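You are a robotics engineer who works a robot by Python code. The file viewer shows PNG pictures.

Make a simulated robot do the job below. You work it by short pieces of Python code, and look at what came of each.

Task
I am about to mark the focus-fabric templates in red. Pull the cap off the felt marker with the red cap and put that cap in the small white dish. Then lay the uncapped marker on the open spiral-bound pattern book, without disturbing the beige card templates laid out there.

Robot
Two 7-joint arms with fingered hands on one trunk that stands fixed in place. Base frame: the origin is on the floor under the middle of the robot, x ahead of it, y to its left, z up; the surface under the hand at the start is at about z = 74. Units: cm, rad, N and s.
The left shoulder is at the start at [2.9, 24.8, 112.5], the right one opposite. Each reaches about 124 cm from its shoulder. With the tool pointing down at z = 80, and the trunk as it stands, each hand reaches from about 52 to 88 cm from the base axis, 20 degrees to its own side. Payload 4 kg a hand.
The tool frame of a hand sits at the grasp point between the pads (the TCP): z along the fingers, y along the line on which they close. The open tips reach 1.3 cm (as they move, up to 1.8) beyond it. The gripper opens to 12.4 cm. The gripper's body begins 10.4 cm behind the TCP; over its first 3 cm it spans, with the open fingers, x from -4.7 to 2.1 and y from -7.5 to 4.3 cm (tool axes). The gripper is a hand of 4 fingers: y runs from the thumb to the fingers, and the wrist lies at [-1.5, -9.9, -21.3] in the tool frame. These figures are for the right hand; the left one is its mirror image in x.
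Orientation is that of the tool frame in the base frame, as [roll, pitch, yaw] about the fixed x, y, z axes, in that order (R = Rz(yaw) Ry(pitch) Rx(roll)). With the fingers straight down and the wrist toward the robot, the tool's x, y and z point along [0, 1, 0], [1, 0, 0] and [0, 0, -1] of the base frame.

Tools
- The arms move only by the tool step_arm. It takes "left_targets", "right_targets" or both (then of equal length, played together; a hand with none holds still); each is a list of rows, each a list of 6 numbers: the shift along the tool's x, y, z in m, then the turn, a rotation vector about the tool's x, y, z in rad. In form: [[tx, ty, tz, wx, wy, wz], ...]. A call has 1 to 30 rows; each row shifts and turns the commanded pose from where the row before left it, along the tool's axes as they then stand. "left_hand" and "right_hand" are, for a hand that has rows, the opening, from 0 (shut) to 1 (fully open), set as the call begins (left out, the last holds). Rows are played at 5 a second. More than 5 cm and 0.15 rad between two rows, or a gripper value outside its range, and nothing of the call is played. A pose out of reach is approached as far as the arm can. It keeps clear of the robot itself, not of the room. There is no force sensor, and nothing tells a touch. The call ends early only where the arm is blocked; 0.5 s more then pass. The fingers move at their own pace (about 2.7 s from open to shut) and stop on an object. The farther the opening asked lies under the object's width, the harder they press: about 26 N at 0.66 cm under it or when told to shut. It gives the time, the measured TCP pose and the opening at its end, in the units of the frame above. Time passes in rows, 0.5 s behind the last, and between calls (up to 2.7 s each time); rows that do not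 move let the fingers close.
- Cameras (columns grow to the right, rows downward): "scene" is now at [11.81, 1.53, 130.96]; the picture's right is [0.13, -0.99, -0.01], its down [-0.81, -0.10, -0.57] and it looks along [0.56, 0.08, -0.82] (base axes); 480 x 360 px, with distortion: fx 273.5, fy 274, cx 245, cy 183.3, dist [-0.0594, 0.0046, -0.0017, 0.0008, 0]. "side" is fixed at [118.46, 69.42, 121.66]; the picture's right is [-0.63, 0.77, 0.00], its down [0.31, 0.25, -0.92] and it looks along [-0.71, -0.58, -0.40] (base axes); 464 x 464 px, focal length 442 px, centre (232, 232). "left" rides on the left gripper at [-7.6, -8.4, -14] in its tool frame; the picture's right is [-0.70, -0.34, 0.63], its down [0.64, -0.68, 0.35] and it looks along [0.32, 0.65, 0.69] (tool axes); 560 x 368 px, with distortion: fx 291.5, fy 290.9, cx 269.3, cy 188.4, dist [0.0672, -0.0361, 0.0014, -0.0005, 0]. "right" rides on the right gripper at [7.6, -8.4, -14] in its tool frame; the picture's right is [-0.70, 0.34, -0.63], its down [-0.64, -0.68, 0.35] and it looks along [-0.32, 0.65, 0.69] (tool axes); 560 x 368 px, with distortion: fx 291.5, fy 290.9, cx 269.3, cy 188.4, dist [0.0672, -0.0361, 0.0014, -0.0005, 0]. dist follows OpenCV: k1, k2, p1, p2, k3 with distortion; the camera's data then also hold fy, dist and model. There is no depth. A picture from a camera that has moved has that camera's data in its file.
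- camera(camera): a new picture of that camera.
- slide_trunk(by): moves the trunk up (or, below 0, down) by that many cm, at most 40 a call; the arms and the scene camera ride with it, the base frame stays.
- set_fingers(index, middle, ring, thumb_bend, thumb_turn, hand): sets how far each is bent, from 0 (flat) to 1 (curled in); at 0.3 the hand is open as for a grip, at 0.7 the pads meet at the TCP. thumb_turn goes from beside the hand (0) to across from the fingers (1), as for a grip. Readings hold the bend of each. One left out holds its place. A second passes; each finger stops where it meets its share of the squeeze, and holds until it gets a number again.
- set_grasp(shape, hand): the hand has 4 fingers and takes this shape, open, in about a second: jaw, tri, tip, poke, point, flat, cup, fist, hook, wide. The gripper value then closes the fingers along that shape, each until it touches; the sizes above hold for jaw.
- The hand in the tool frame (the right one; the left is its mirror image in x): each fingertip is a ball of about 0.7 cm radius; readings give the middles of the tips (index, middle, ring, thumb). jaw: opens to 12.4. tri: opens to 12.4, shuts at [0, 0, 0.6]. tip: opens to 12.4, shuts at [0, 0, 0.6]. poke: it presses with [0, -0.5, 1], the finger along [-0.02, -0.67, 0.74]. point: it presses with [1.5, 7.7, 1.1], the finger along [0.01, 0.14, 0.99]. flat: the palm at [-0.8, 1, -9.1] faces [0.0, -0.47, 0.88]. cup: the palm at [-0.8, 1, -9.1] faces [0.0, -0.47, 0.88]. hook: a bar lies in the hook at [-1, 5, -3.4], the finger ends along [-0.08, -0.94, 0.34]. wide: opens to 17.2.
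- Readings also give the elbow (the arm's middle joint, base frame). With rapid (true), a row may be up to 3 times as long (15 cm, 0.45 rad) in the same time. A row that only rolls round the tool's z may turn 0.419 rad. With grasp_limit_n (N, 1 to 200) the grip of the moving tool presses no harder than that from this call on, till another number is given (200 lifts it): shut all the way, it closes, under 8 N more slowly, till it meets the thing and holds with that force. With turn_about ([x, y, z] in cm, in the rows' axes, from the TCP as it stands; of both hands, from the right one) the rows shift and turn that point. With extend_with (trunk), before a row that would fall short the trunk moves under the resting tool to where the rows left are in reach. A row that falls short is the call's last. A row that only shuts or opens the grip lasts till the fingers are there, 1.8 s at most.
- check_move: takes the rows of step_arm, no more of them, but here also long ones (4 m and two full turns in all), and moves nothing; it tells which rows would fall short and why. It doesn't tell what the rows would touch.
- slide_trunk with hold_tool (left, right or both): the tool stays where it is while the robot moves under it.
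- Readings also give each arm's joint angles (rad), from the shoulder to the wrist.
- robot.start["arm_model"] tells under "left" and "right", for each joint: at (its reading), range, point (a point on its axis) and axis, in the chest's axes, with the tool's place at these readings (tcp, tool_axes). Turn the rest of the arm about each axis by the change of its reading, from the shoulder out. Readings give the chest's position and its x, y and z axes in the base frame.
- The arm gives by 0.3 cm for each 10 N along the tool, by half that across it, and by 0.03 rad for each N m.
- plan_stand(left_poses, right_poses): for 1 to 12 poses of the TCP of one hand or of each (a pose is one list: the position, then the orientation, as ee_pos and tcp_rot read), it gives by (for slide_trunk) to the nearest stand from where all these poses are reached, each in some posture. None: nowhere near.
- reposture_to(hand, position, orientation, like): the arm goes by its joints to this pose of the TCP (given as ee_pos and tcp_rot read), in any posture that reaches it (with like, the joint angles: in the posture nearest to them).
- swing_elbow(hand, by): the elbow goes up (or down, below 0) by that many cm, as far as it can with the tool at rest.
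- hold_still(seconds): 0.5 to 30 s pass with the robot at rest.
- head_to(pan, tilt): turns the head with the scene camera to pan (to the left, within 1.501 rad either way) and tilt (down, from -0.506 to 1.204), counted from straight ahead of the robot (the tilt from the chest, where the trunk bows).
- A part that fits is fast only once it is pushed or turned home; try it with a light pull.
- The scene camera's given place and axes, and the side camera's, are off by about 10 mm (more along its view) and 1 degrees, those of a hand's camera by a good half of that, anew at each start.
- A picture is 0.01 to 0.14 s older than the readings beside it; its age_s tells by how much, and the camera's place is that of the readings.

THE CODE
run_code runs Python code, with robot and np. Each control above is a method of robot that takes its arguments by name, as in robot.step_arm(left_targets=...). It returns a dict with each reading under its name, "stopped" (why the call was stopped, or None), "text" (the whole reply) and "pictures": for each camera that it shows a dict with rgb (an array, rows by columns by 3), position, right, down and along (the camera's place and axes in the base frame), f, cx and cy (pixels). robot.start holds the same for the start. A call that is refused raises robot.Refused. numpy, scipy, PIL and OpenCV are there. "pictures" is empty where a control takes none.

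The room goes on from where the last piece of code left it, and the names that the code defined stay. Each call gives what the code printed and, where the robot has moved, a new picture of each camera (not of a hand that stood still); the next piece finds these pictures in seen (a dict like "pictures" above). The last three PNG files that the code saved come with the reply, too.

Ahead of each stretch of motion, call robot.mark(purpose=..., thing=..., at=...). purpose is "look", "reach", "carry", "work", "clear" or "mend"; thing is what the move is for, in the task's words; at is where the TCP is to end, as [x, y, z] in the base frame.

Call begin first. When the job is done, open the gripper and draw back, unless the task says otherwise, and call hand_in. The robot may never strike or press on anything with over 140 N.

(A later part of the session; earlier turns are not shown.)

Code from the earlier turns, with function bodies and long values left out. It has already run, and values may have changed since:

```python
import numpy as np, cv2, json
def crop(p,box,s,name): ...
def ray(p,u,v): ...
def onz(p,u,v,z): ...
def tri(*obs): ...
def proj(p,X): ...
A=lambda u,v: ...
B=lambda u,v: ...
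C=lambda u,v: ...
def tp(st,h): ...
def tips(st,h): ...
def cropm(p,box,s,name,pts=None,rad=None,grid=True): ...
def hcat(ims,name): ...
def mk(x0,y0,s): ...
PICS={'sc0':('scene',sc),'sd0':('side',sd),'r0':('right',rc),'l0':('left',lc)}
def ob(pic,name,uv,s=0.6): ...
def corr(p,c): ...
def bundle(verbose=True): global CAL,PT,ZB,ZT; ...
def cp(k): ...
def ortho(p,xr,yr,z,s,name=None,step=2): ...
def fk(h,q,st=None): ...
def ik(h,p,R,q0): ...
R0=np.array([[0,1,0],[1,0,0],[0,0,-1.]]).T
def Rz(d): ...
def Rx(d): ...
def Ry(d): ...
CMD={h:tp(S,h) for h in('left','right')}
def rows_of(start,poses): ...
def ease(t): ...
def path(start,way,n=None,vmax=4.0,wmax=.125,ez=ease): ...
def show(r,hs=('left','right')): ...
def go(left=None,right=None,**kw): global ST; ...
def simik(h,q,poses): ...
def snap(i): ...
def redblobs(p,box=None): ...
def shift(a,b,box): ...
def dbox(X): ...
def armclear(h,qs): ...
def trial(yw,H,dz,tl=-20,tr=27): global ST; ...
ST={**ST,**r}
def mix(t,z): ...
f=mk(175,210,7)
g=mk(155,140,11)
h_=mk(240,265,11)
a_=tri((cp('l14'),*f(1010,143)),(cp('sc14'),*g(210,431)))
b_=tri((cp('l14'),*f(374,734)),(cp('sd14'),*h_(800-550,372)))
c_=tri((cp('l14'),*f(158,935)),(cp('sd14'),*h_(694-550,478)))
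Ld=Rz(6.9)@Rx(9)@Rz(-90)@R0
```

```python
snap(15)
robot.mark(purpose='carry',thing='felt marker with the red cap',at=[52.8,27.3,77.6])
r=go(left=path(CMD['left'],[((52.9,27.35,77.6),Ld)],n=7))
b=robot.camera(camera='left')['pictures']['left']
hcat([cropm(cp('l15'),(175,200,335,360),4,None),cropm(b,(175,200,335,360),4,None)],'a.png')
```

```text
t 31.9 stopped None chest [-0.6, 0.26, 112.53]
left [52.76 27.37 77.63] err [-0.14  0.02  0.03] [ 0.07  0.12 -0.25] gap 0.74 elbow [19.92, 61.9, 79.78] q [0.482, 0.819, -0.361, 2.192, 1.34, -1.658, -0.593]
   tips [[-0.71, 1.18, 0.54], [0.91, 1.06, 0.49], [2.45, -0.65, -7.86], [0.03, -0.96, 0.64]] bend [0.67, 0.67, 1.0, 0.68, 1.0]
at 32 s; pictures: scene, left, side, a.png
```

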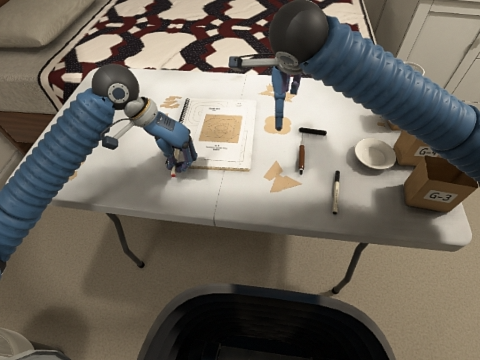

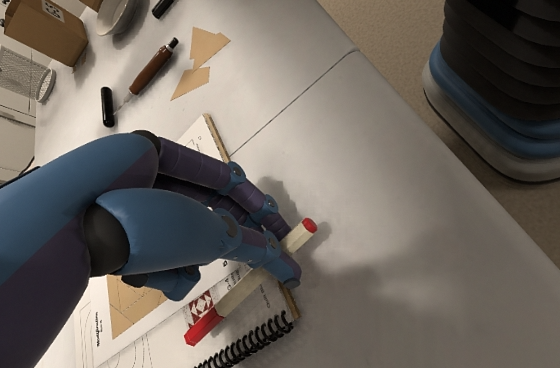

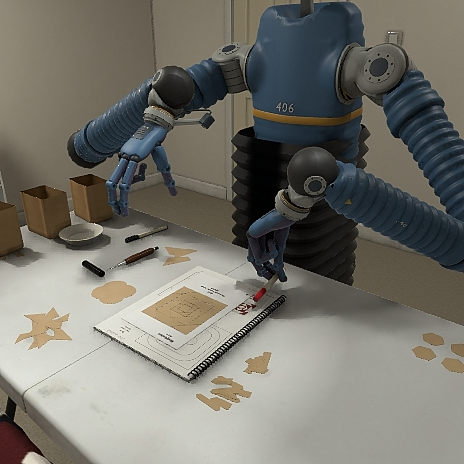

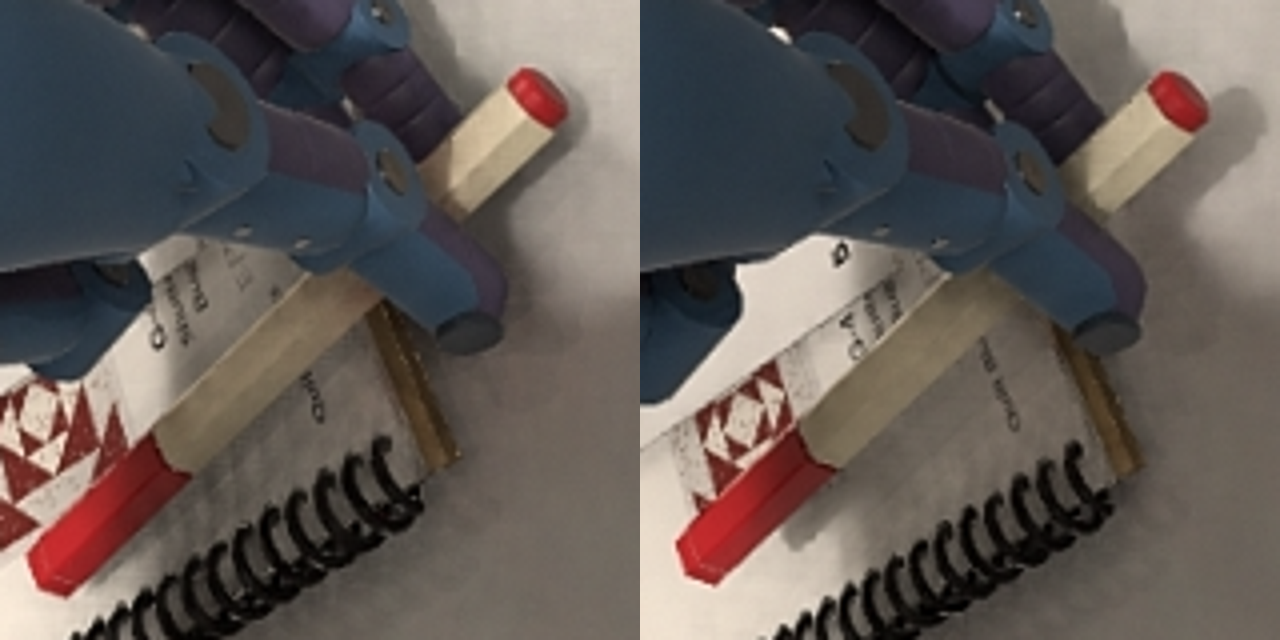

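```python
snap(16)
robot.mark(purpose='reach',thing='red cap',at=[57,10,83])
r=robot.slide_trunk(by=10,hold_tool='left');ST={**ST,**r};show(r);print(r['text'][:300]);print(r['chest axes'])
b=robot.camera(camera='left')['pictures']['left']
for n,bx in[('rear',(298,214,320,236)),('bound',(210,302,228,320)),('thumb',(280,270,302,290))]:
    try: print(n,shift(PICS['l16'][1]['rgb'],b['rgb'],bx))
    except Exception as e: print(n,'fail')
print(redblobs(PICS['l16'][1],(170,200,360,360)),redblobs(b,(170,200,360,360)))
```

```text
t 34.1 stopped None chest [-2.02, 0.28, 122.71]
left [52.79 27.3  77.6 ] err [-0.11 -0.05  0.  ] [ 0.07  0.12 -0.25] gap 0.71 elbow [15.24, 60.75, 88.02] q [0.316, 0.794, -0.426, 2.082, 1.225, -1.527, -0.723]
   tips [[-0.87, 1.22, 0.47], [0.83, 1.14, 0.5], [2.45, -0.65, -7.86], [0.03, -0.96, 0.64]] bend [0.67, 0.67, 1.0, 0.68, 1.0]
right [ 63.31   1.74 100.29] err [0.02 0.07 9.7 ] [ 0.17 -0.11 -0.06] gap 12.4 elbow [42.15, -36.85, 92.12] q [0.904, 0.276, -0.824, 2.079, 0.398, -2.004, 0.976]
   tips [[0.89, 6.91, 0.45], [-0.94, 6.97, 0.58], [-2.46, -1.07, -6.62], [0.04, -6.95, 0.09]] bend [0.3, 0.3, 0.95, 0.3, 0.98]
clock: 34.1
left_ee_pos: [52.79, 27.3, 77.6]
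left_tcp_rot: [-2.983, 0.002, 0.116]
left_finger_gap: 0.71
left_shape: tri
left_bend: [0.67, 0.67, 1.0, 0.68, 1.0]
left_fingertips: [[-0.87, 1.22, 0.47], [0.83, 1.14, 0.5], [2.45, -0.65, -7.86], [0.03, -0.96, 0.64]]
left_joint angles: [0.316, 0.794, -0.42
[[0.9997, -0.0001, -0.0264], [0.0, 1.0, -0.0022], [0.0264, 0.0022, 0.9996]]
rear [0.92 0.79]
bound [-0.75 -2.19]
thumb [ 0.42 -0.25]
[(array([308.82, 225.  ]), 116), (array([201.01, 326.78]), 643)] [(array([310.01, 225.97]), 119), (array([201.06, 323.78]), 607)]
at 34 s; pictures: scene, right, side
```

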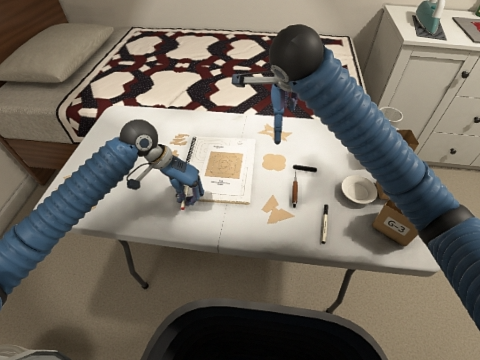

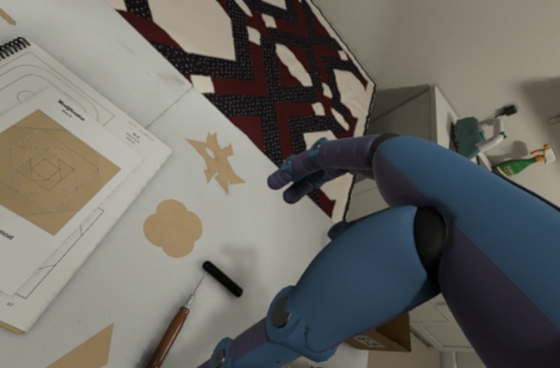

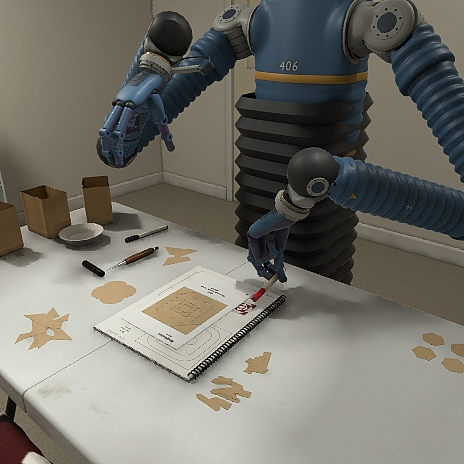

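```python
snap(17);PICS['l17']=('left',b)
CMD['right']=tp(ST,'right')
print(fk('right',ST['right_joint angles'])[0],ST['right_ee_pos'],fk('right',ST['right_joint angles'])[2][3],armclear('right',[ST['right_joint angles']]))
def trial(yw,H,tl=-12,tr=22,pit=8,q0=None):
    LH=Rz(yw)@Rx(tl)@Rz(-90)@R0;RH=Rz(yw)@Rx(tr)@Ry(pit)@Rz(90)@R0
    H=np.array(H,float);Cc=H+Rz(yw)@[8,0,0]
    PL=path(CMD['left'],[(H,LH)],n=8);ql=simik('left',ST['left_joint angles'],PL)
    PR=path(CMD['right'],[(Cc-6*RH[:,2],RH),(Cc,RH),(Cc+Rz(yw)@[4,0,0],RH)],n=10);qr=simik('right',q0 or ST['right_joint angles'],PR)
    RD=Rz(20)@Rx(0)@R0
    PD=path(PR[-1],[((64.4,-22,86),RD),((64.4,-24.5,76),RD)],n=8);qd=simik('right',qr[-1],PD)
    print(yw,H,'L',ql[-1],'R',qr[-1],fk('right',qr[-1])[2][3],'clear',armclear('right',qr).min(),armclear('right',qd).min(),armclear('right',qd[-1:]),'q6',np.array(qr)[:,5].min().round(2))
for yw,H in[(0,(48,4,84)),(0,(48,10,90)),(-15,(49,6,84)),(-15,(49,12,84)),(-15,(49,10,88)),(-25,(49,10,84)),(-25,(49,8,88)),(-35,(49,10,84))]: trial(yw,H)
```

```text
[ 62.86   1.52 100.85] [63.31, 1.74, 100.29] [ 42.25 -36.43  92.41] [10.4]
0 [48.  4. 84.] L [ 0.35  0.5  -0.52  2.19  1.24 -1.43 -0.61] R [ 0.64  0.44 -0.74  1.8   1.54 -1.23 -0.72] [ 31.47 -44.93  85.15] clear 7.3 8.3 [10.5] q6 -1.92
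0 [48. 10. 90.] L [ 0.39  0.59 -0.41  2.25  1.39 -1.49 -0.58] R [ 0.72  0.35 -0.76  1.81  1.49 -1.25 -0.58] [ 35.55 -40.39  86.49] clear 9.0 9.8 [10.5] q6 -1.92
-15 [49.  6. 84.] L [ 0.43  0.52 -0.54  2.09  1.45 -1.55 -0.84] R [ 0.59  0.51 -0.74  1.9   1.36 -1.05 -0.47] [ 29.01 -48.05  85.06] clear 8.6 9.6 [10.4] q6 -1.93
-15 [49. 12. 84.] L [ 0.39  0.61 -0.46  2.1   1.53 -1.56 -0.91] R [ 0.63  0.42 -0.8   1.87  1.28 -1.03 -0.4 ] [ 31.32 -43.83  84.46] clear 8.7 9.2 [10.4] q6 -1.93
-15 [49. 10. 88.] L [ 0.45  0.57 -0.47  2.13  1.54 -1.59 -0.82] R [ 0.65  0.45 -0.76  1.91  1.3  -1.08 -0.37] [ 31.94 -44.95  85.54] clear 9.9 10.4 [10.4] q6 -1.93
-25 [49. 10. 84.] L [ 0.45  0.57 -0.53  2.05  1.58 -1.64 -1.  ] R [ 0.58  0.52 -0.79  1.98  1.13 -0.95 -0.2 ] [ 28.37 -48.31  84.76] clear 10.0 10.4 [10.4] q6 -1.94
-25 [49.  8. 88.] L [ 0.51  0.53 -0.53  2.07  1.6  -1.67 -0.91] R [ 0.6   0.54 -0.74  2.02  1.16 -1.01 -0.18] [ 28.89 -49.35  85.8 ] clear 10.6 10.4 [10.4] q6 -1.94
-35 [49. 10. 84.] L [ 0.5   0.55 -0.57  2.    1.65 -1.74 -1.11] R [ 0.55  0.57 -0.81  2.07  0.91 -0.9   0.06] [ 26.25 -50.78  84.92] clear 10.6 10.5 [10.5] q6 -1.95
at 34 s; pictures: none, as the robot has not moved
```

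```python
for yw,H,tl,tr in[(-20,(50,11,88),-50,51),(-20,(50,11,92),-50,51),(-20,(50,11,88),-60,41),(-10,(50,11,90),-55,46),(-20,(51,14,90),-55,46),(-30,(51,14,90),-55,46)]:
    trial(yw,H,tl,tr,0)
    LH=Rz(yw)@Rx(tl)@Rz(-90)@R0
    ql=simik('left',ST['left_joint angles'],path(CMD['left'],[(np.array(H,float),LH)],n=8));pts=fk('left',ql[-1])[2];print('    left elbow',pts[3],'wrist',pts[5])
```

```text
-20 [50. 11. 88.] L [ 0.27  0.48 -0.26  1.88  2.07 -1.54 -1.17] R [ 1.1   0.77 -1.57  1.97  1.23  0.14 -0.12] [ 36.53 -58.42 103.7 ] clear 10.8 10.5 [10.6] q6 -1.92
    left elbow [16.52 47.81 78.55] wrist [59.17 31.82 94.12]
-20 [50. 11. 92.] L [ 0.31  0.48 -0.24  1.93  2.08 -1.53 -1.1 ] R [ 1.1   0.78 -1.5   2.01  1.38  0.07 -0.25] [ 36.28 -58.97 104.24] clear 10.8 11.2 [11.2] q6 -1.92
    left elbow [17.96 47.86 79.1 ] wrist [59.17 31.82 98.12]
-20 [50. 11. 88.] L [ 0.23  0.43 -0.22  1.83  2.18 -1.55 -1.23] R [ 0.7   0.66 -1.01  1.99  1.28 -0.43 -0.36] [ 30.11 -54.17  90.54] clear 10.6 11.2 [11.2] q6 -1.93
    left elbow [15.   45.66 77.02] wrist [59.42 32.5  90.08]
-10 [50. 11. 90.] L [ 0.18  0.46 -0.17  1.96  2.06 -1.4  -1.14] R [ 0.66  0.57 -0.89  1.9   1.73 -0.57 -0.84] [ 30.4  -50.28  87.63] clear 8.6 10.7 [12.] q6 -1.91
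    left elbow [12.58 47.15 77.08] wrist [55.49 33.54 94.11]
-20 [51. 14. 90.] L [ 0.28  0.48 -0.21  1.84  2.17 -1.57 -1.18] R [ 0.8   0.65 -1.13  1.97  1.29 -0.28 -0.32] [ 33.14 -53.54  92.89] clear 10.7 11.3 [11.3] q6 -1.92
    left elbow [16.58 48.27 78.82] wrist [60.33 35.24 94.11]
-30 [51. 14. 90.] L [ 0.36  0.47 -0.28  1.77  2.23 -1.71 -1.2 ] R [ 0.66  0.64 -1.01  2.07  0.66 -0.36  0.23] [ 28.86 -53.52  88.91] clear 10.7 11.3 [11.3] q6 -1.93
    left elbow [20.17 47.57 79.84] wrist [63.87 33.3  94.11]
at 34 s; pictures: none, as the robot has not moved
```

```python
yw=-15;LH=Rz(yw)@Rx(-60)@Rz(-90)@R0;RH=Rz(yw)@Rx(41)@Rz(90)@R0
H=np.array([50,11,90.]);Cc=H+LH@[8,.4,.2]
n=18
PL=path(CMD['left'],[(CMD['left'][0]+[-.5,-2,4.5],Rz(3)@Rx(-3)@Rz(-90)@R0),(H,LH)],n=n)
PR=path(CMD['right'],[(Cc-4.5*RH[:,2],RH)],n=n)
for h,P in(('left',PL),('right',PR)):
    rw=np.array(rows_of(CMD[h],P));print(np.linalg.norm(rw[:,:3],axis=1).max(),np.linalg.norm(rw[:,3:],axis=1).max())
qr=simik('right',ST['right_joint angles'],PR);print(armclear('right',qr),qr[-1])
c=robot.check_move(left_targets=rows_of(CMD['left'],PL),right_targets=rows_of(CMD['right'],PR));print(c['text'],Cc)
```

```text
0.01698616850543751 0.10446233250865641
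0.008361985106505616 0.12170231028875687
[10.4 10.5 10.8 11.2 11.9 12.8 13.8 14.8 15.6 16.1 16.3 16.3 16.1 15.8
 15.5 15.2 15.  14.9] [ 0.72  0.71 -0.96  2.11  1.37 -0.51 -0.37]
every row is in reach
left fingertips at the last pose, as now bent (base frame): [[48.7, 10.2, 90.7], [50.4, 9.8, 90.7], [54.0, 17.2, 93.4], [49.9, 10.9, 88.7]]
right fingertips at the last pose, as now bent (base frame): [[57.3, 11.2, 98.1], [59.0, 10.7, 98.1], [57.7, 0.0, 98.3], [55.4, 0.6, 89.4]] [57.63  8.57 90.25]
at 34 s; pictures: scene, side
```

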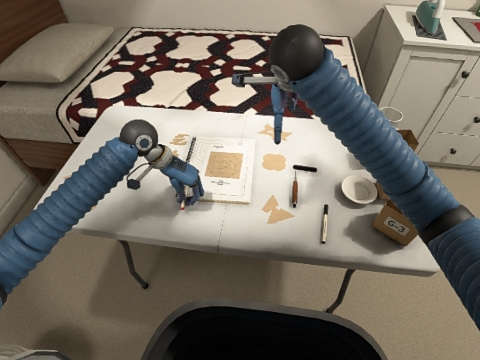

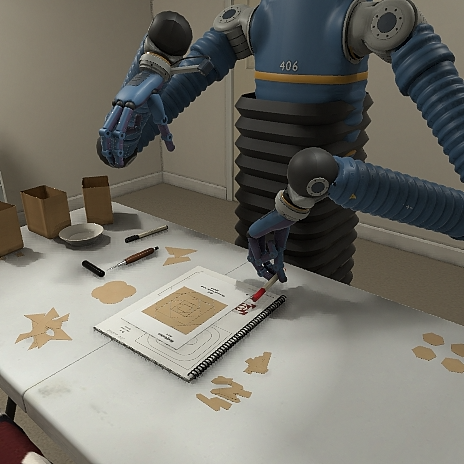

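```python
robot.mark(purpose='reach',thing='red cap',at=list(Cc.round(2)))
r=go(left=PL,right=PR,right_hand=0.25)
```

```text
t 38.9 stopped None chest [-2.21, 0.04, 122.75]
left [49.92 10.98 90.05] err [-0.08 -0.02  0.05] [ 0.39 -0.22 -0.07] gap 0.7 elbow [13.44, 45.53, 76.64] q [0.201, 0.426, -0.176, 1.908, 2.143, -1.475, -1.178]
   tips [[-0.77, 1.18, 0.46], [0.83, 1.14, 0.5], [2.45, -0.65, -7.86], [0.03, -0.96, 0.64]] bend [0.67, 0.67, 1.0, 0.68, 1.0]
right [56.73  5.54 94.05] err [-0.14 -0.18  0.41] [ 0.03  0.11 -0.27] gap 3.18 elbow [29.37, -56.11, 92.24] q [0.702, 0.702, -0.934, 2.131, 1.351, -0.534, -0.346]
   tips [[0.92, 2.17, 0.52], [-0.93, 2.19, 0.51], [-2.4, -1.11, -6.72], [-0.04, -2.43, 0.69]] bend [0.6, 0.6, 0.95, 0.59, 1.0]
at 39 s; pictures: scene, right, left, side
```

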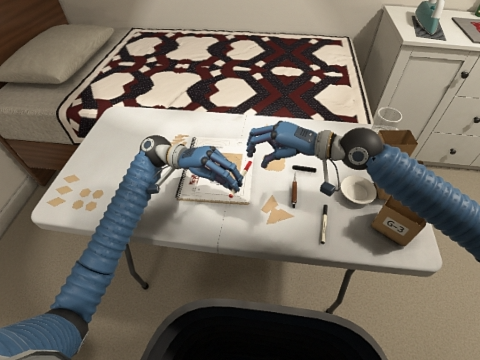

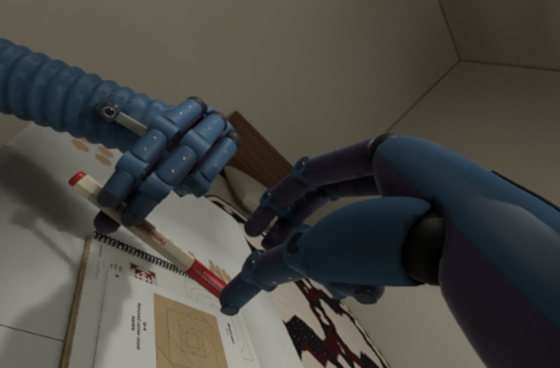

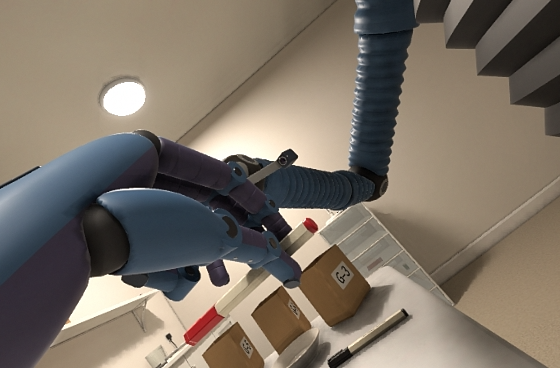

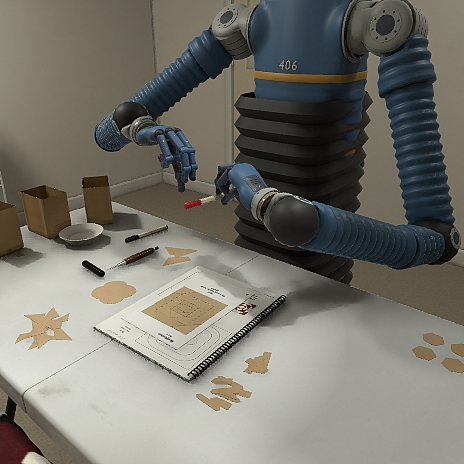

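```python
snap(18);CMD['right']=tp(ST,'right')
TL=tips(ST,'left')[[0,1,3]];TR=tips(ST,'right')[[0,1,3]]
def bright(p,g=.65):
    q=dict(p);q['rgb']=(255*(p['rgb']/255.)**g).astype('u1');return q
cropm(bright(cp('r18')),(55,160,295,330),5,'a.png',np.vstack([TL,TR]),.7)
cropm(bright(cp('l18'),.8),(170,205,330,360),7,'b.png',np.vstack([TL,TR]),.7)
hcat([cropm(bright(cp('sc18'),.8),(218,135,278,205),10,None,np.vstack([TL,TR]),.7),cropm(bright(cp('sd18')),(168,165,238,220),10,None,np.vstack([TL,TR]),.7)],'c.png')
```

```text
at 39 s; pictures: a.png, b.png, c.png
```

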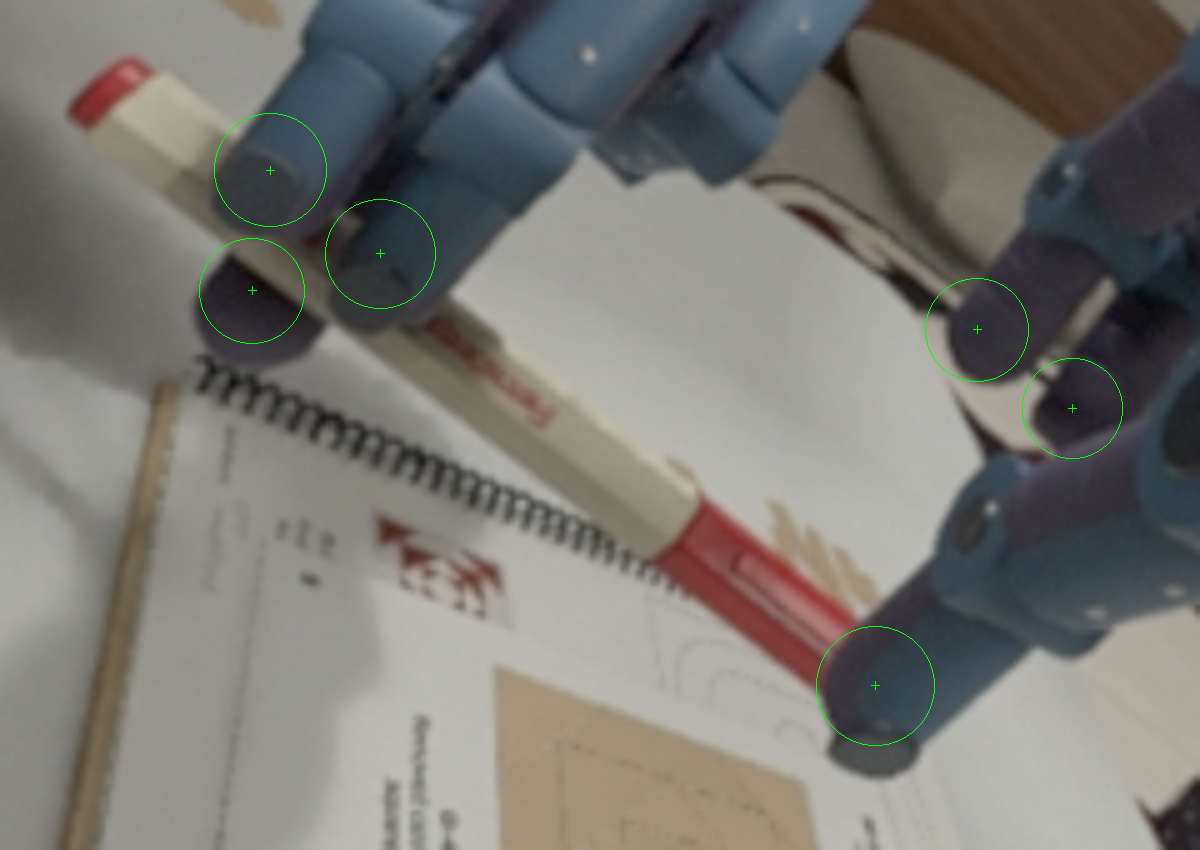

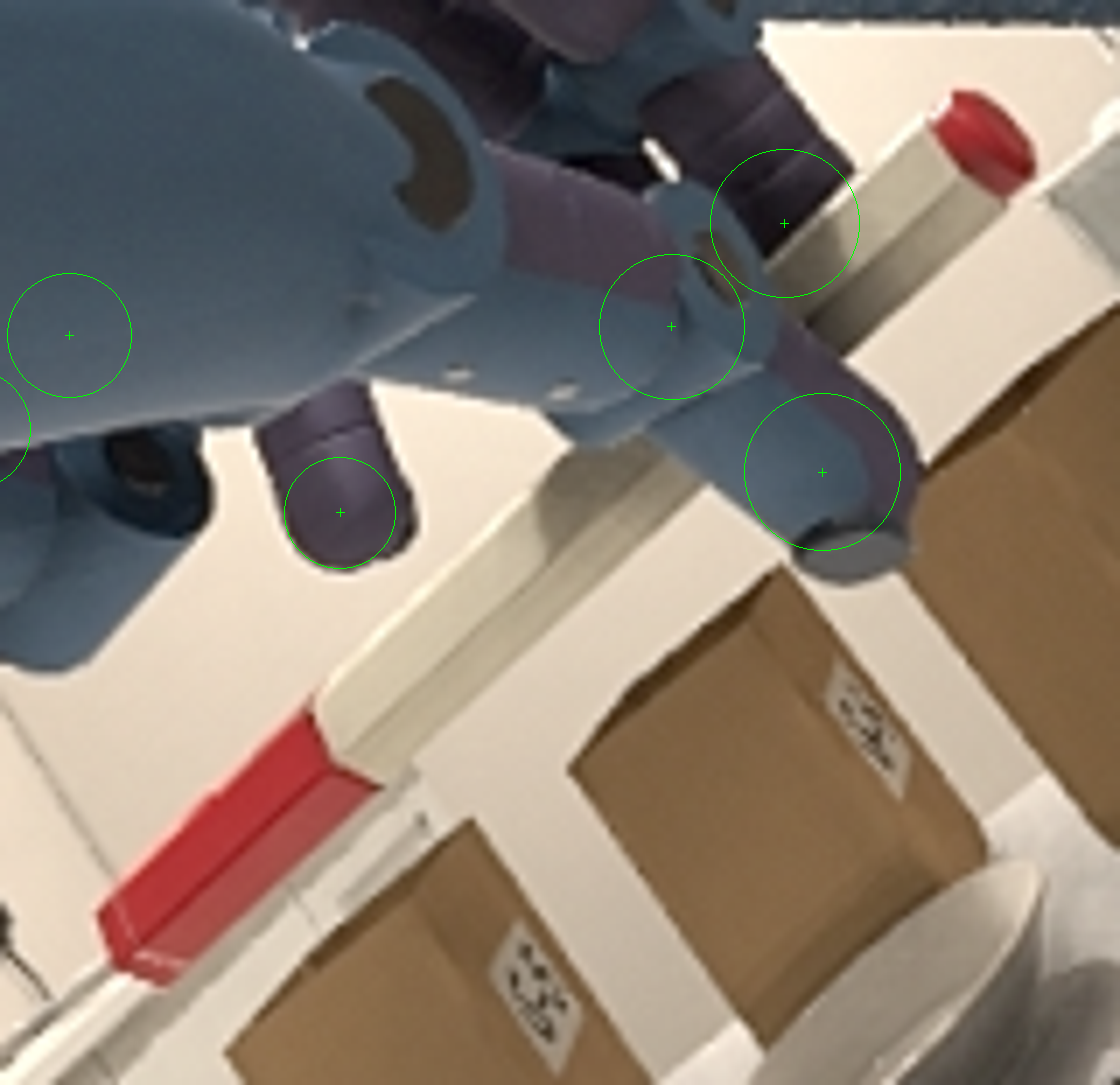

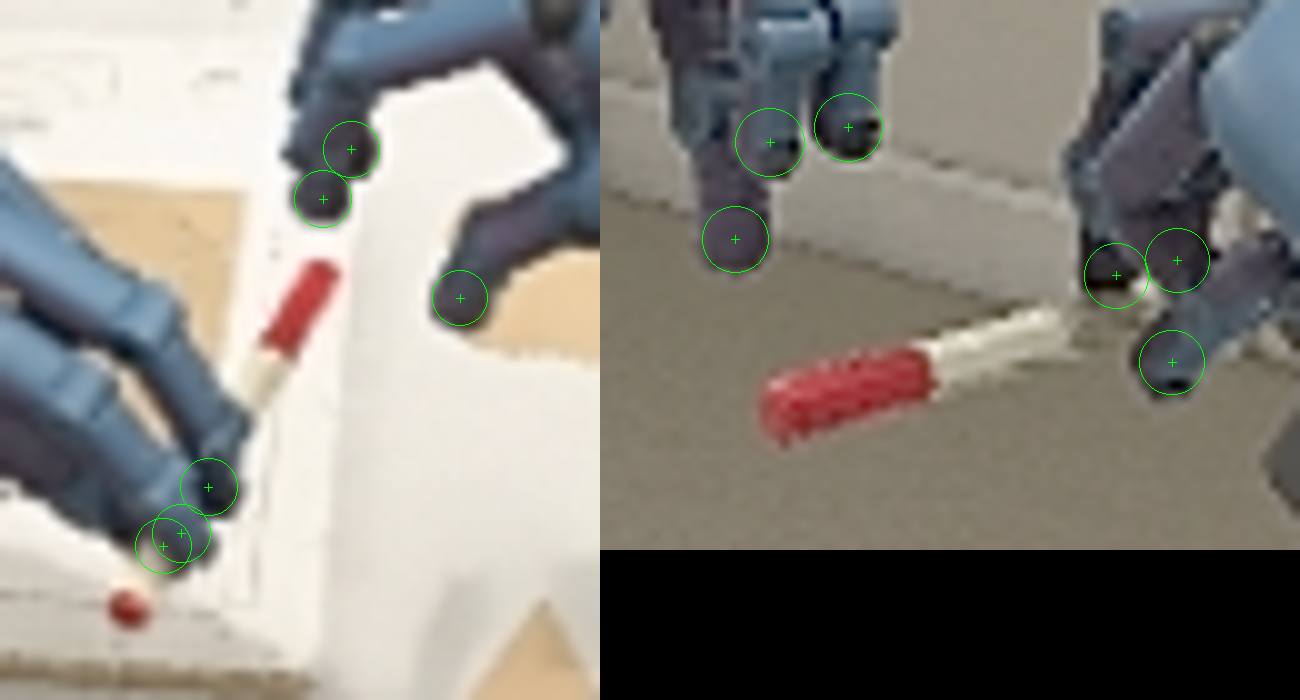

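```python
fr_=mk(55,160,5);fl_=mk(170,205,7);fs_=mk(218,135,10);fd_=mk(168,165,10)
rear,e1=tri((cp('r18'),*fr_(110,90)),(cp('l18'),*fl_(985,140)),(cp('sc18'),*fs_(129,609)))
bnd,e2=tri((cp('r18'),*fr_(679,529)),(cp('l18'),*fl_(346,747)),(cp('sc18'),*fs_(280,353)),(cp('sd18'),*fd_(930-600,371)))
cap,e3=tri((cp('l18'),*fl_(132,950)),(cp('sc18'),*fs_(323,268)),(cp('sd18'),*fd_(774-600,408)))
print(rear,e1,bnd,e2,cap,e3)
pL,RL=tp(ST,'left');pR,RR=tp(ST,'right')
print('left tool',[RL.T@(X-pL) for X in(rear,bnd,cap)]);print('right tool',[RR.T@(X-pR) for X in(rear,bnd,cap)])
ax=(cap-rear)/np.linalg.norm(cap-rear);print(ax,np.linalg.norm(bnd-rear),np.linalg.norm(cap-bnd))
# roll from visible edges of the hexagon
e_y=RR[:,1]-ax*(ax@RR[:,1]);e_y/=np.linalg.norm(e_y);e_z=RR[:,2]-ax*(ax@RR[:,2])-e_y*(e_y@RR[:,2]);e_z/=np.linalg.norm(e_z)
def hexv(c,roll,rad): return np.array([c+rad*(np.cos(np.radians(roll+30+60*k))*e_y+np.sin(np.radians(roll+30+60*k))*e_z) for k in range(6)])
for roll in(0,10,20,30,40):
    out=[]
    for k,f0,s in(('r18',(55,160),5),('l18',(170,205),7)):
        p=cp(k);c=proj(p,bnd)[0];t=proj(p,bnd+.1*ax)[0]-c;t/=np.linalg.norm(t);nn=np.array([-t[1],t[0]])
        V=hexv(bnd,roll,.625);o=(proj(p,V)-c)@nn;vis=(V-bnd)@(p['position']-bnd)/np.linalg.norm(p['position']-bnd)
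        out.append(np.sort((o[vis>.1]-o.min())/(o.max()-o.min())))
    print(roll,out)
for k,f_,qs in(('r18',fr_,[(703,497),(679,541),(654,561)]),('l18',fl_,[(311,709),(333,762),(380,786)])):
    p=cp(k);c=proj(p,bnd)[0];t=proj(p,bnd+.1*ax)[0]-c;t/=np.linalg.norm(t);nn=np.array([-t[1],t[0]])
    o=(np.array([f_(*q) for q in qs])-c)@nn;print(k,(o-o.min())/(o.max()-o.min()),(o.max()-o.min())/p['f']*((bnd-p['position'])@p['along']))
```

```text
[47.03 11.2  90.22] [0.15, 0.1, 0.05] [55.81  8.88 89.8 ] [0.17, 0.12, 0.13, 0.29] [59.2   8.06 89.63] [0.17, 0.04, 0.19]
left tool [array([-2.85,  0.43,  0.37]), array([6.23, 0.02, 0.56]), array([ 9.72, -0.17,  0.57])]
right tool [array([10.84, -0.33,  4.81]), array([ 1.76, -0.54,  5.17]), array([-1.73, -0.57,  5.35])]
[ 0.97 -0.25 -0.05] 9.093895453625956 3.4936737731913476
0 [array([0.3 , 0.82]), array([0.11, 0.62, 1.  ])]
10 [array([0.22, 0.74]), array([0.02, 0.53, 1.  ])]
20 [array([0.15, 0.65, 1.  ]), array([0.  , 0.45, 0.95])]
30 [array([0.06, 0.57, 1.  ]), array([0.  , 0.36, 0.87])]
40 [array([0.  , 0.48, 0.99]), array([0.27, 0.79])]
r18 [0.   0.61 1.  ] 1.1598809614082681
l18 [1.   0.48 0.  ] 1.0529386526963687
at 39 s; pictures: none, as the robot has not moved
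```

```python
RG=np.stack([-ax,e_y,e_z],1);print(np.linalg.det(RG))
capc=(bnd+cap)/2
pg=capc-RG@np.array([0.08,0.1,0.13]);print(pg)
robot.mark(purpose='reach',thing='red cap',at=list(pg.round(2)))
r=go(right=path(CMD['right'],[(pg,RG)],n=7),right_hand=0.2)
```

```text
0.9999999999999999
[57.54  8.29 89.74]
t 40.7 stopped None chest [-2.2, 0.07, 122.75]
right [57.54  8.41 89.65] err [-0.    0.12 -0.09] [-0.43 -0.3   0.37] gap 2.53 elbow [29.68, -53.48, 90.13] q [0.686, 0.642, -0.977, 2.046, 1.396, -0.518, -0.426]
   tips [[0.8, 1.88, 0.53], [-0.86, 2.0, 0.36], [-2.36, -1.01, -6.73], [-0.01, -1.92, 0.71]] bend [0.63, 0.62, 0.95, 0.62, 1.0]
at 41 s; pictures: scene, right, side
```

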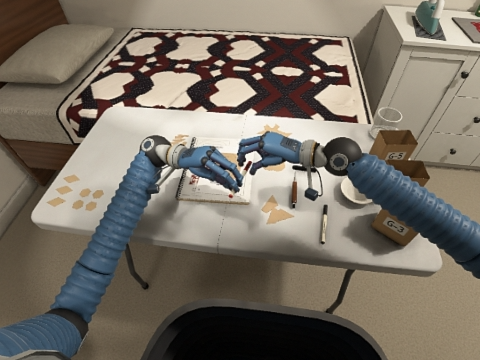

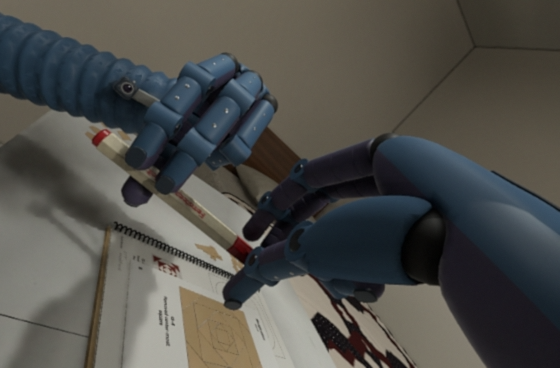

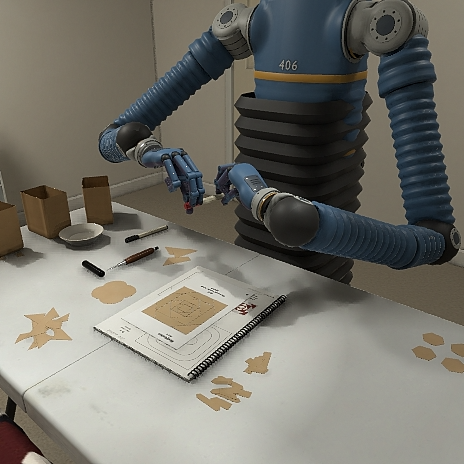

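```python
snap(19);PICS['l19']=('left',robot.camera(camera='left')['pictures']['left'])
TR=tips(ST,'right')[[0,1,3]]
im=cropm(bright(cp('r19')),(190,180,300,320),8,None,np.vstack([TR]),.7)
im2=cropm(bright(cp('l19'),.8),(150,260,270,368),8,None,np.vstack([TR]),.7)
hcat([im,im2],'a.png')
hcat([cropm(bright(cp('sc19'),.8),(218,135,278,205),10,None,TR,.7),cropm(bright(cp('sd19')),(168,175,228,225),12,None,TR,.7)],'b.png')
print((proj(cp('r19'),[bnd,rear])+.5-[190,180])*8,(proj(cp('l19'),[bnd,cap])+.5-[150,260])*8)
```

```text
[[ 328.43  505.1 ]
 [-720.79 -336.81]] [[552.   399.79]
 [311.83 623.69]]
at 41 s; pictures: a.png, b.png
```

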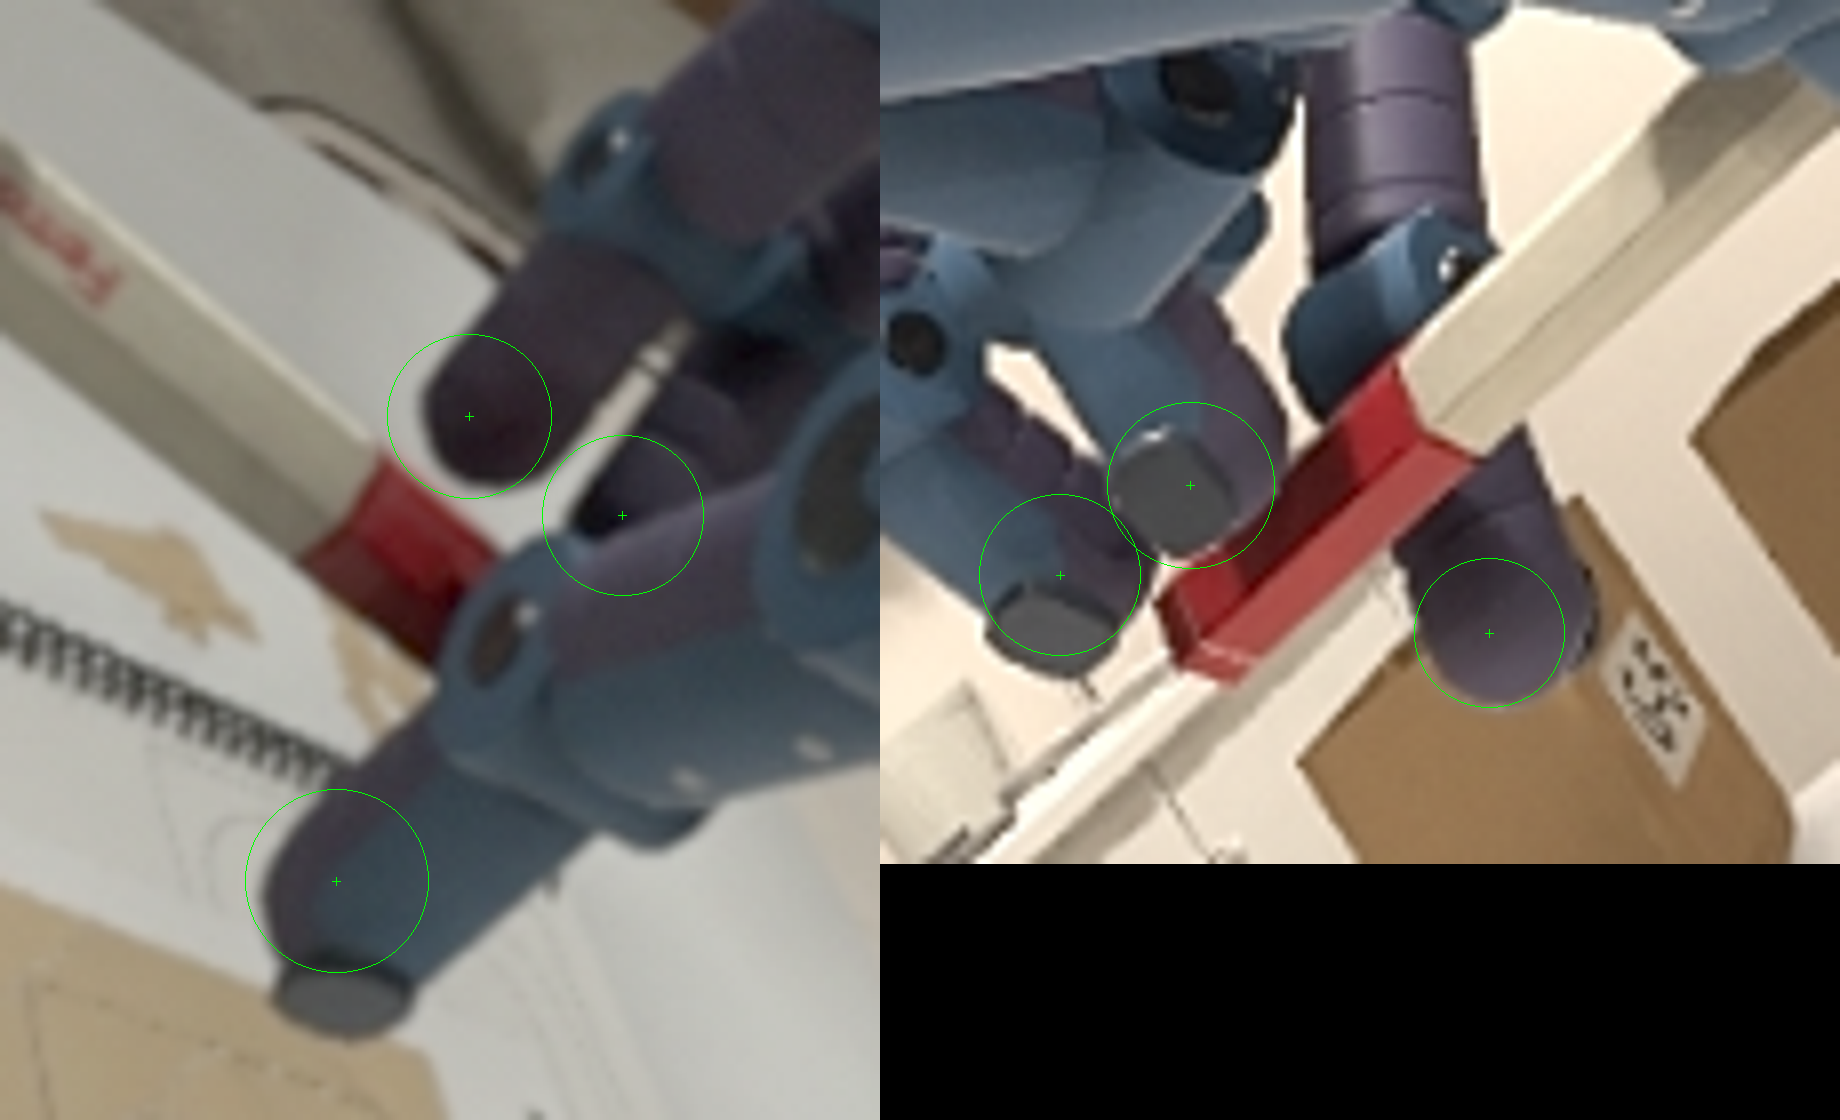

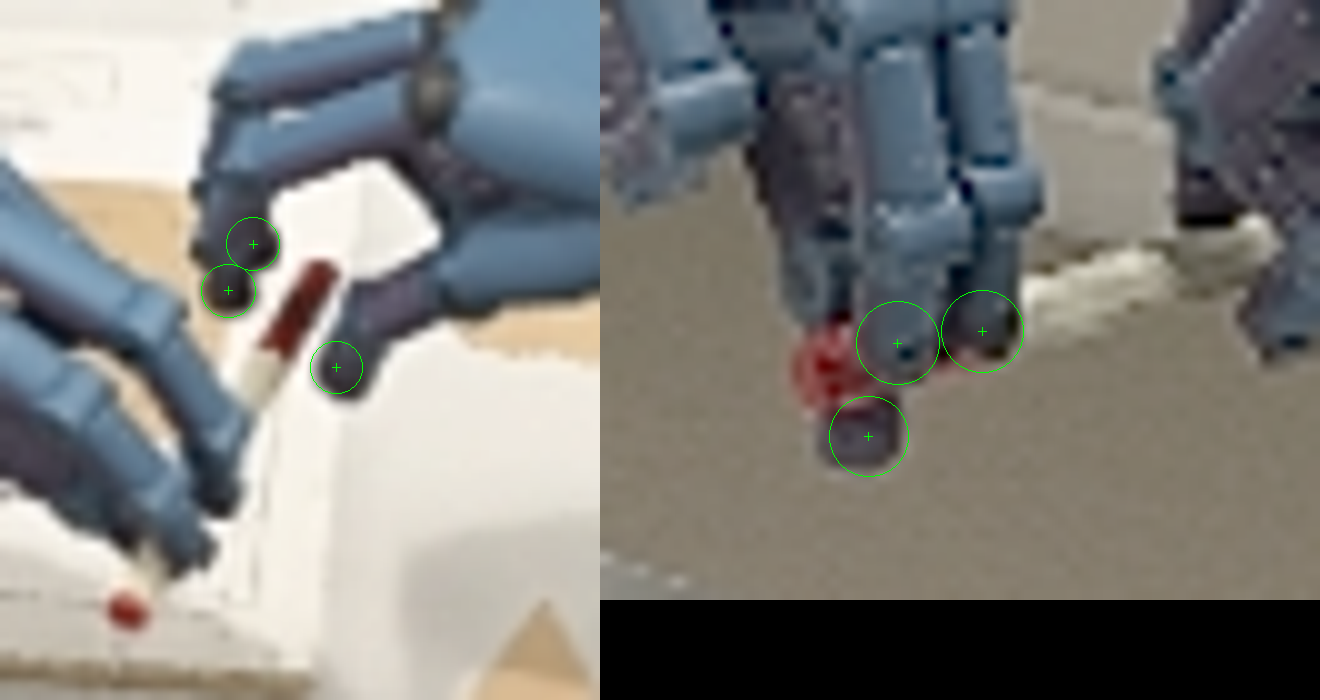

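```python
robot.mark(purpose='work',thing='red cap',at=list((pg+5*ax).round(2)))
r=go(right=[CMD['right']]*3,right_hand=0.03)
show(ST,['left'])
```

```text
t 42.6 stopped None chest [-2.2, 0.07, 122.75]
right [57.54  8.41 89.69] err [-0.    0.12 -0.05] [-0.12 -0.03  0.3 ] gap 0.78 elbow [29.62, -53.37, 89.72] q [0.684, 0.642, -0.976, 2.044, 1.405, -0.513, -0.433]
   tips [[0.9, 1.19, 0.41], [-0.84, 1.25, 0.47], [-2.39, -0.77, -7.7], [-0.1, -0.91, 0.7]] bend [0.67, 0.67, 1.0, 0.68, 1.0]
t 42.6 stopped None chest [-2.2, 0.07, 122.75]
left [49.93 11.01 90.05] err [-0.07  0.01  0.05] [ 0.48 -0.13 -0.18] gap 0.64 elbow [13.44, 45.53, 76.64] q [0.201, 0.426, -0.176, 1.908, 2.142, -1.475, -1.178]
   tips [[-0.86, 1.2, 0.51], [0.89, 1.08, 0.49], [2.45, -0.65, -7.86], [0.02, -1.09, 0.63]] bend [0.66, 0.67, 1.0, 0.69, 1.0]
at 43 s; pictures: scene, right, side
```

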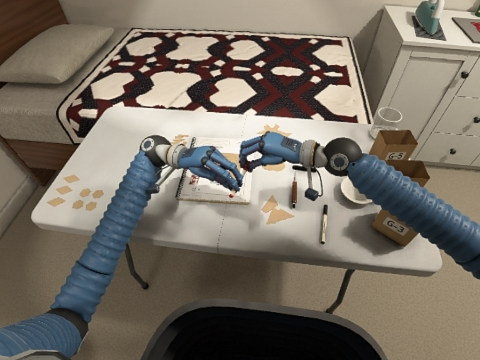

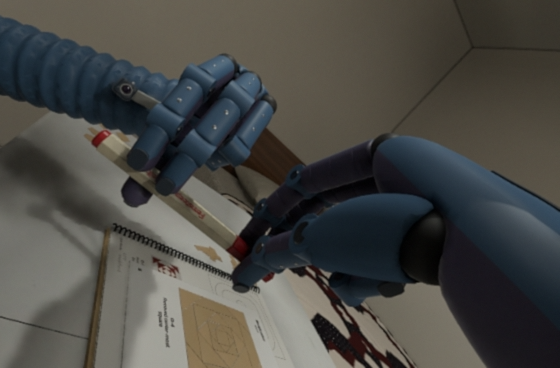

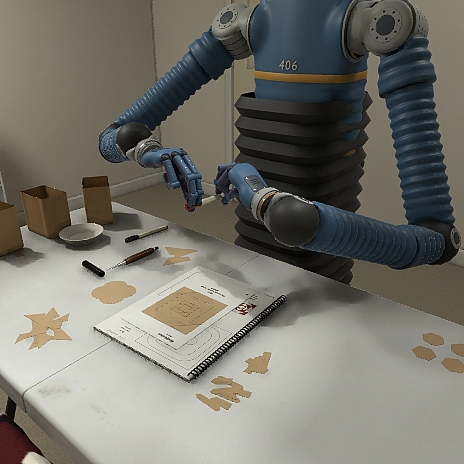

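```python
snap(20);PICS['l20']=('left',robot.camera(camera='left')['pictures']['left'])
r=go(right=path(CMD['right'],[(pg+1.5*ax,RG)],n=6));show(ST,['left'])
b=robot.camera(camera='left')['pictures']['left'];c=robot.camera(camera='right')['pictures']['right']
hcat([cropm(bright(PICS['l20'][1],.8),(150,205,330,368),4,None),cropm(bright(b,.8),(150,205,330,368),4,None)],'a.png')
hcat([cropm(bright(cp('r20')),(80,115,290,305),3,None),cropm(bright(c),(80,115,290,305),3,None)],'b.png')
```

```text
t 44.3 stopped None chest [-2.19, 0.06, 122.75]
right [58.92  8.05 89.54] err [-0.08  0.13 -0.13] [ 0.09 -0.14  0.35] gap 0.73 elbow [30.28, -53.19, 90.19] q [0.695, 0.637, -0.97, 2.012, 1.459, -0.517, -0.483]
   tips [[0.9, 1.19, 0.41], [-0.87, 1.17, 0.48], [-2.33, -0.61, -8.02], [-0.02, -1.0, 0.71]] bend [0.67, 0.67, 1.0, 0.68, 1.0]
t 44.3 stopped None chest [-2.19, 0.06, 122.75]
left [49.92 11.   90.05] err [-0.08 -0.    0.05] [ 0.39 -0.22  0.1 ] gap 0.79 elbow [13.44, 45.53, 76.64] q [0.201, 0.426, -0.176, 1.908, 2.143, -1.475, -1.178]
   tips [[-0.96, 1.27, 0.46], [0.97, 1.12, 0.46], [2.45, -0.65, -7.86], [0.06, -0.99, 0.67]] bend [0.67, 0.67, 1.0, 0.68, 1.0]
at 44 s; pictures: scene, right, side, a.png, b.png
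```

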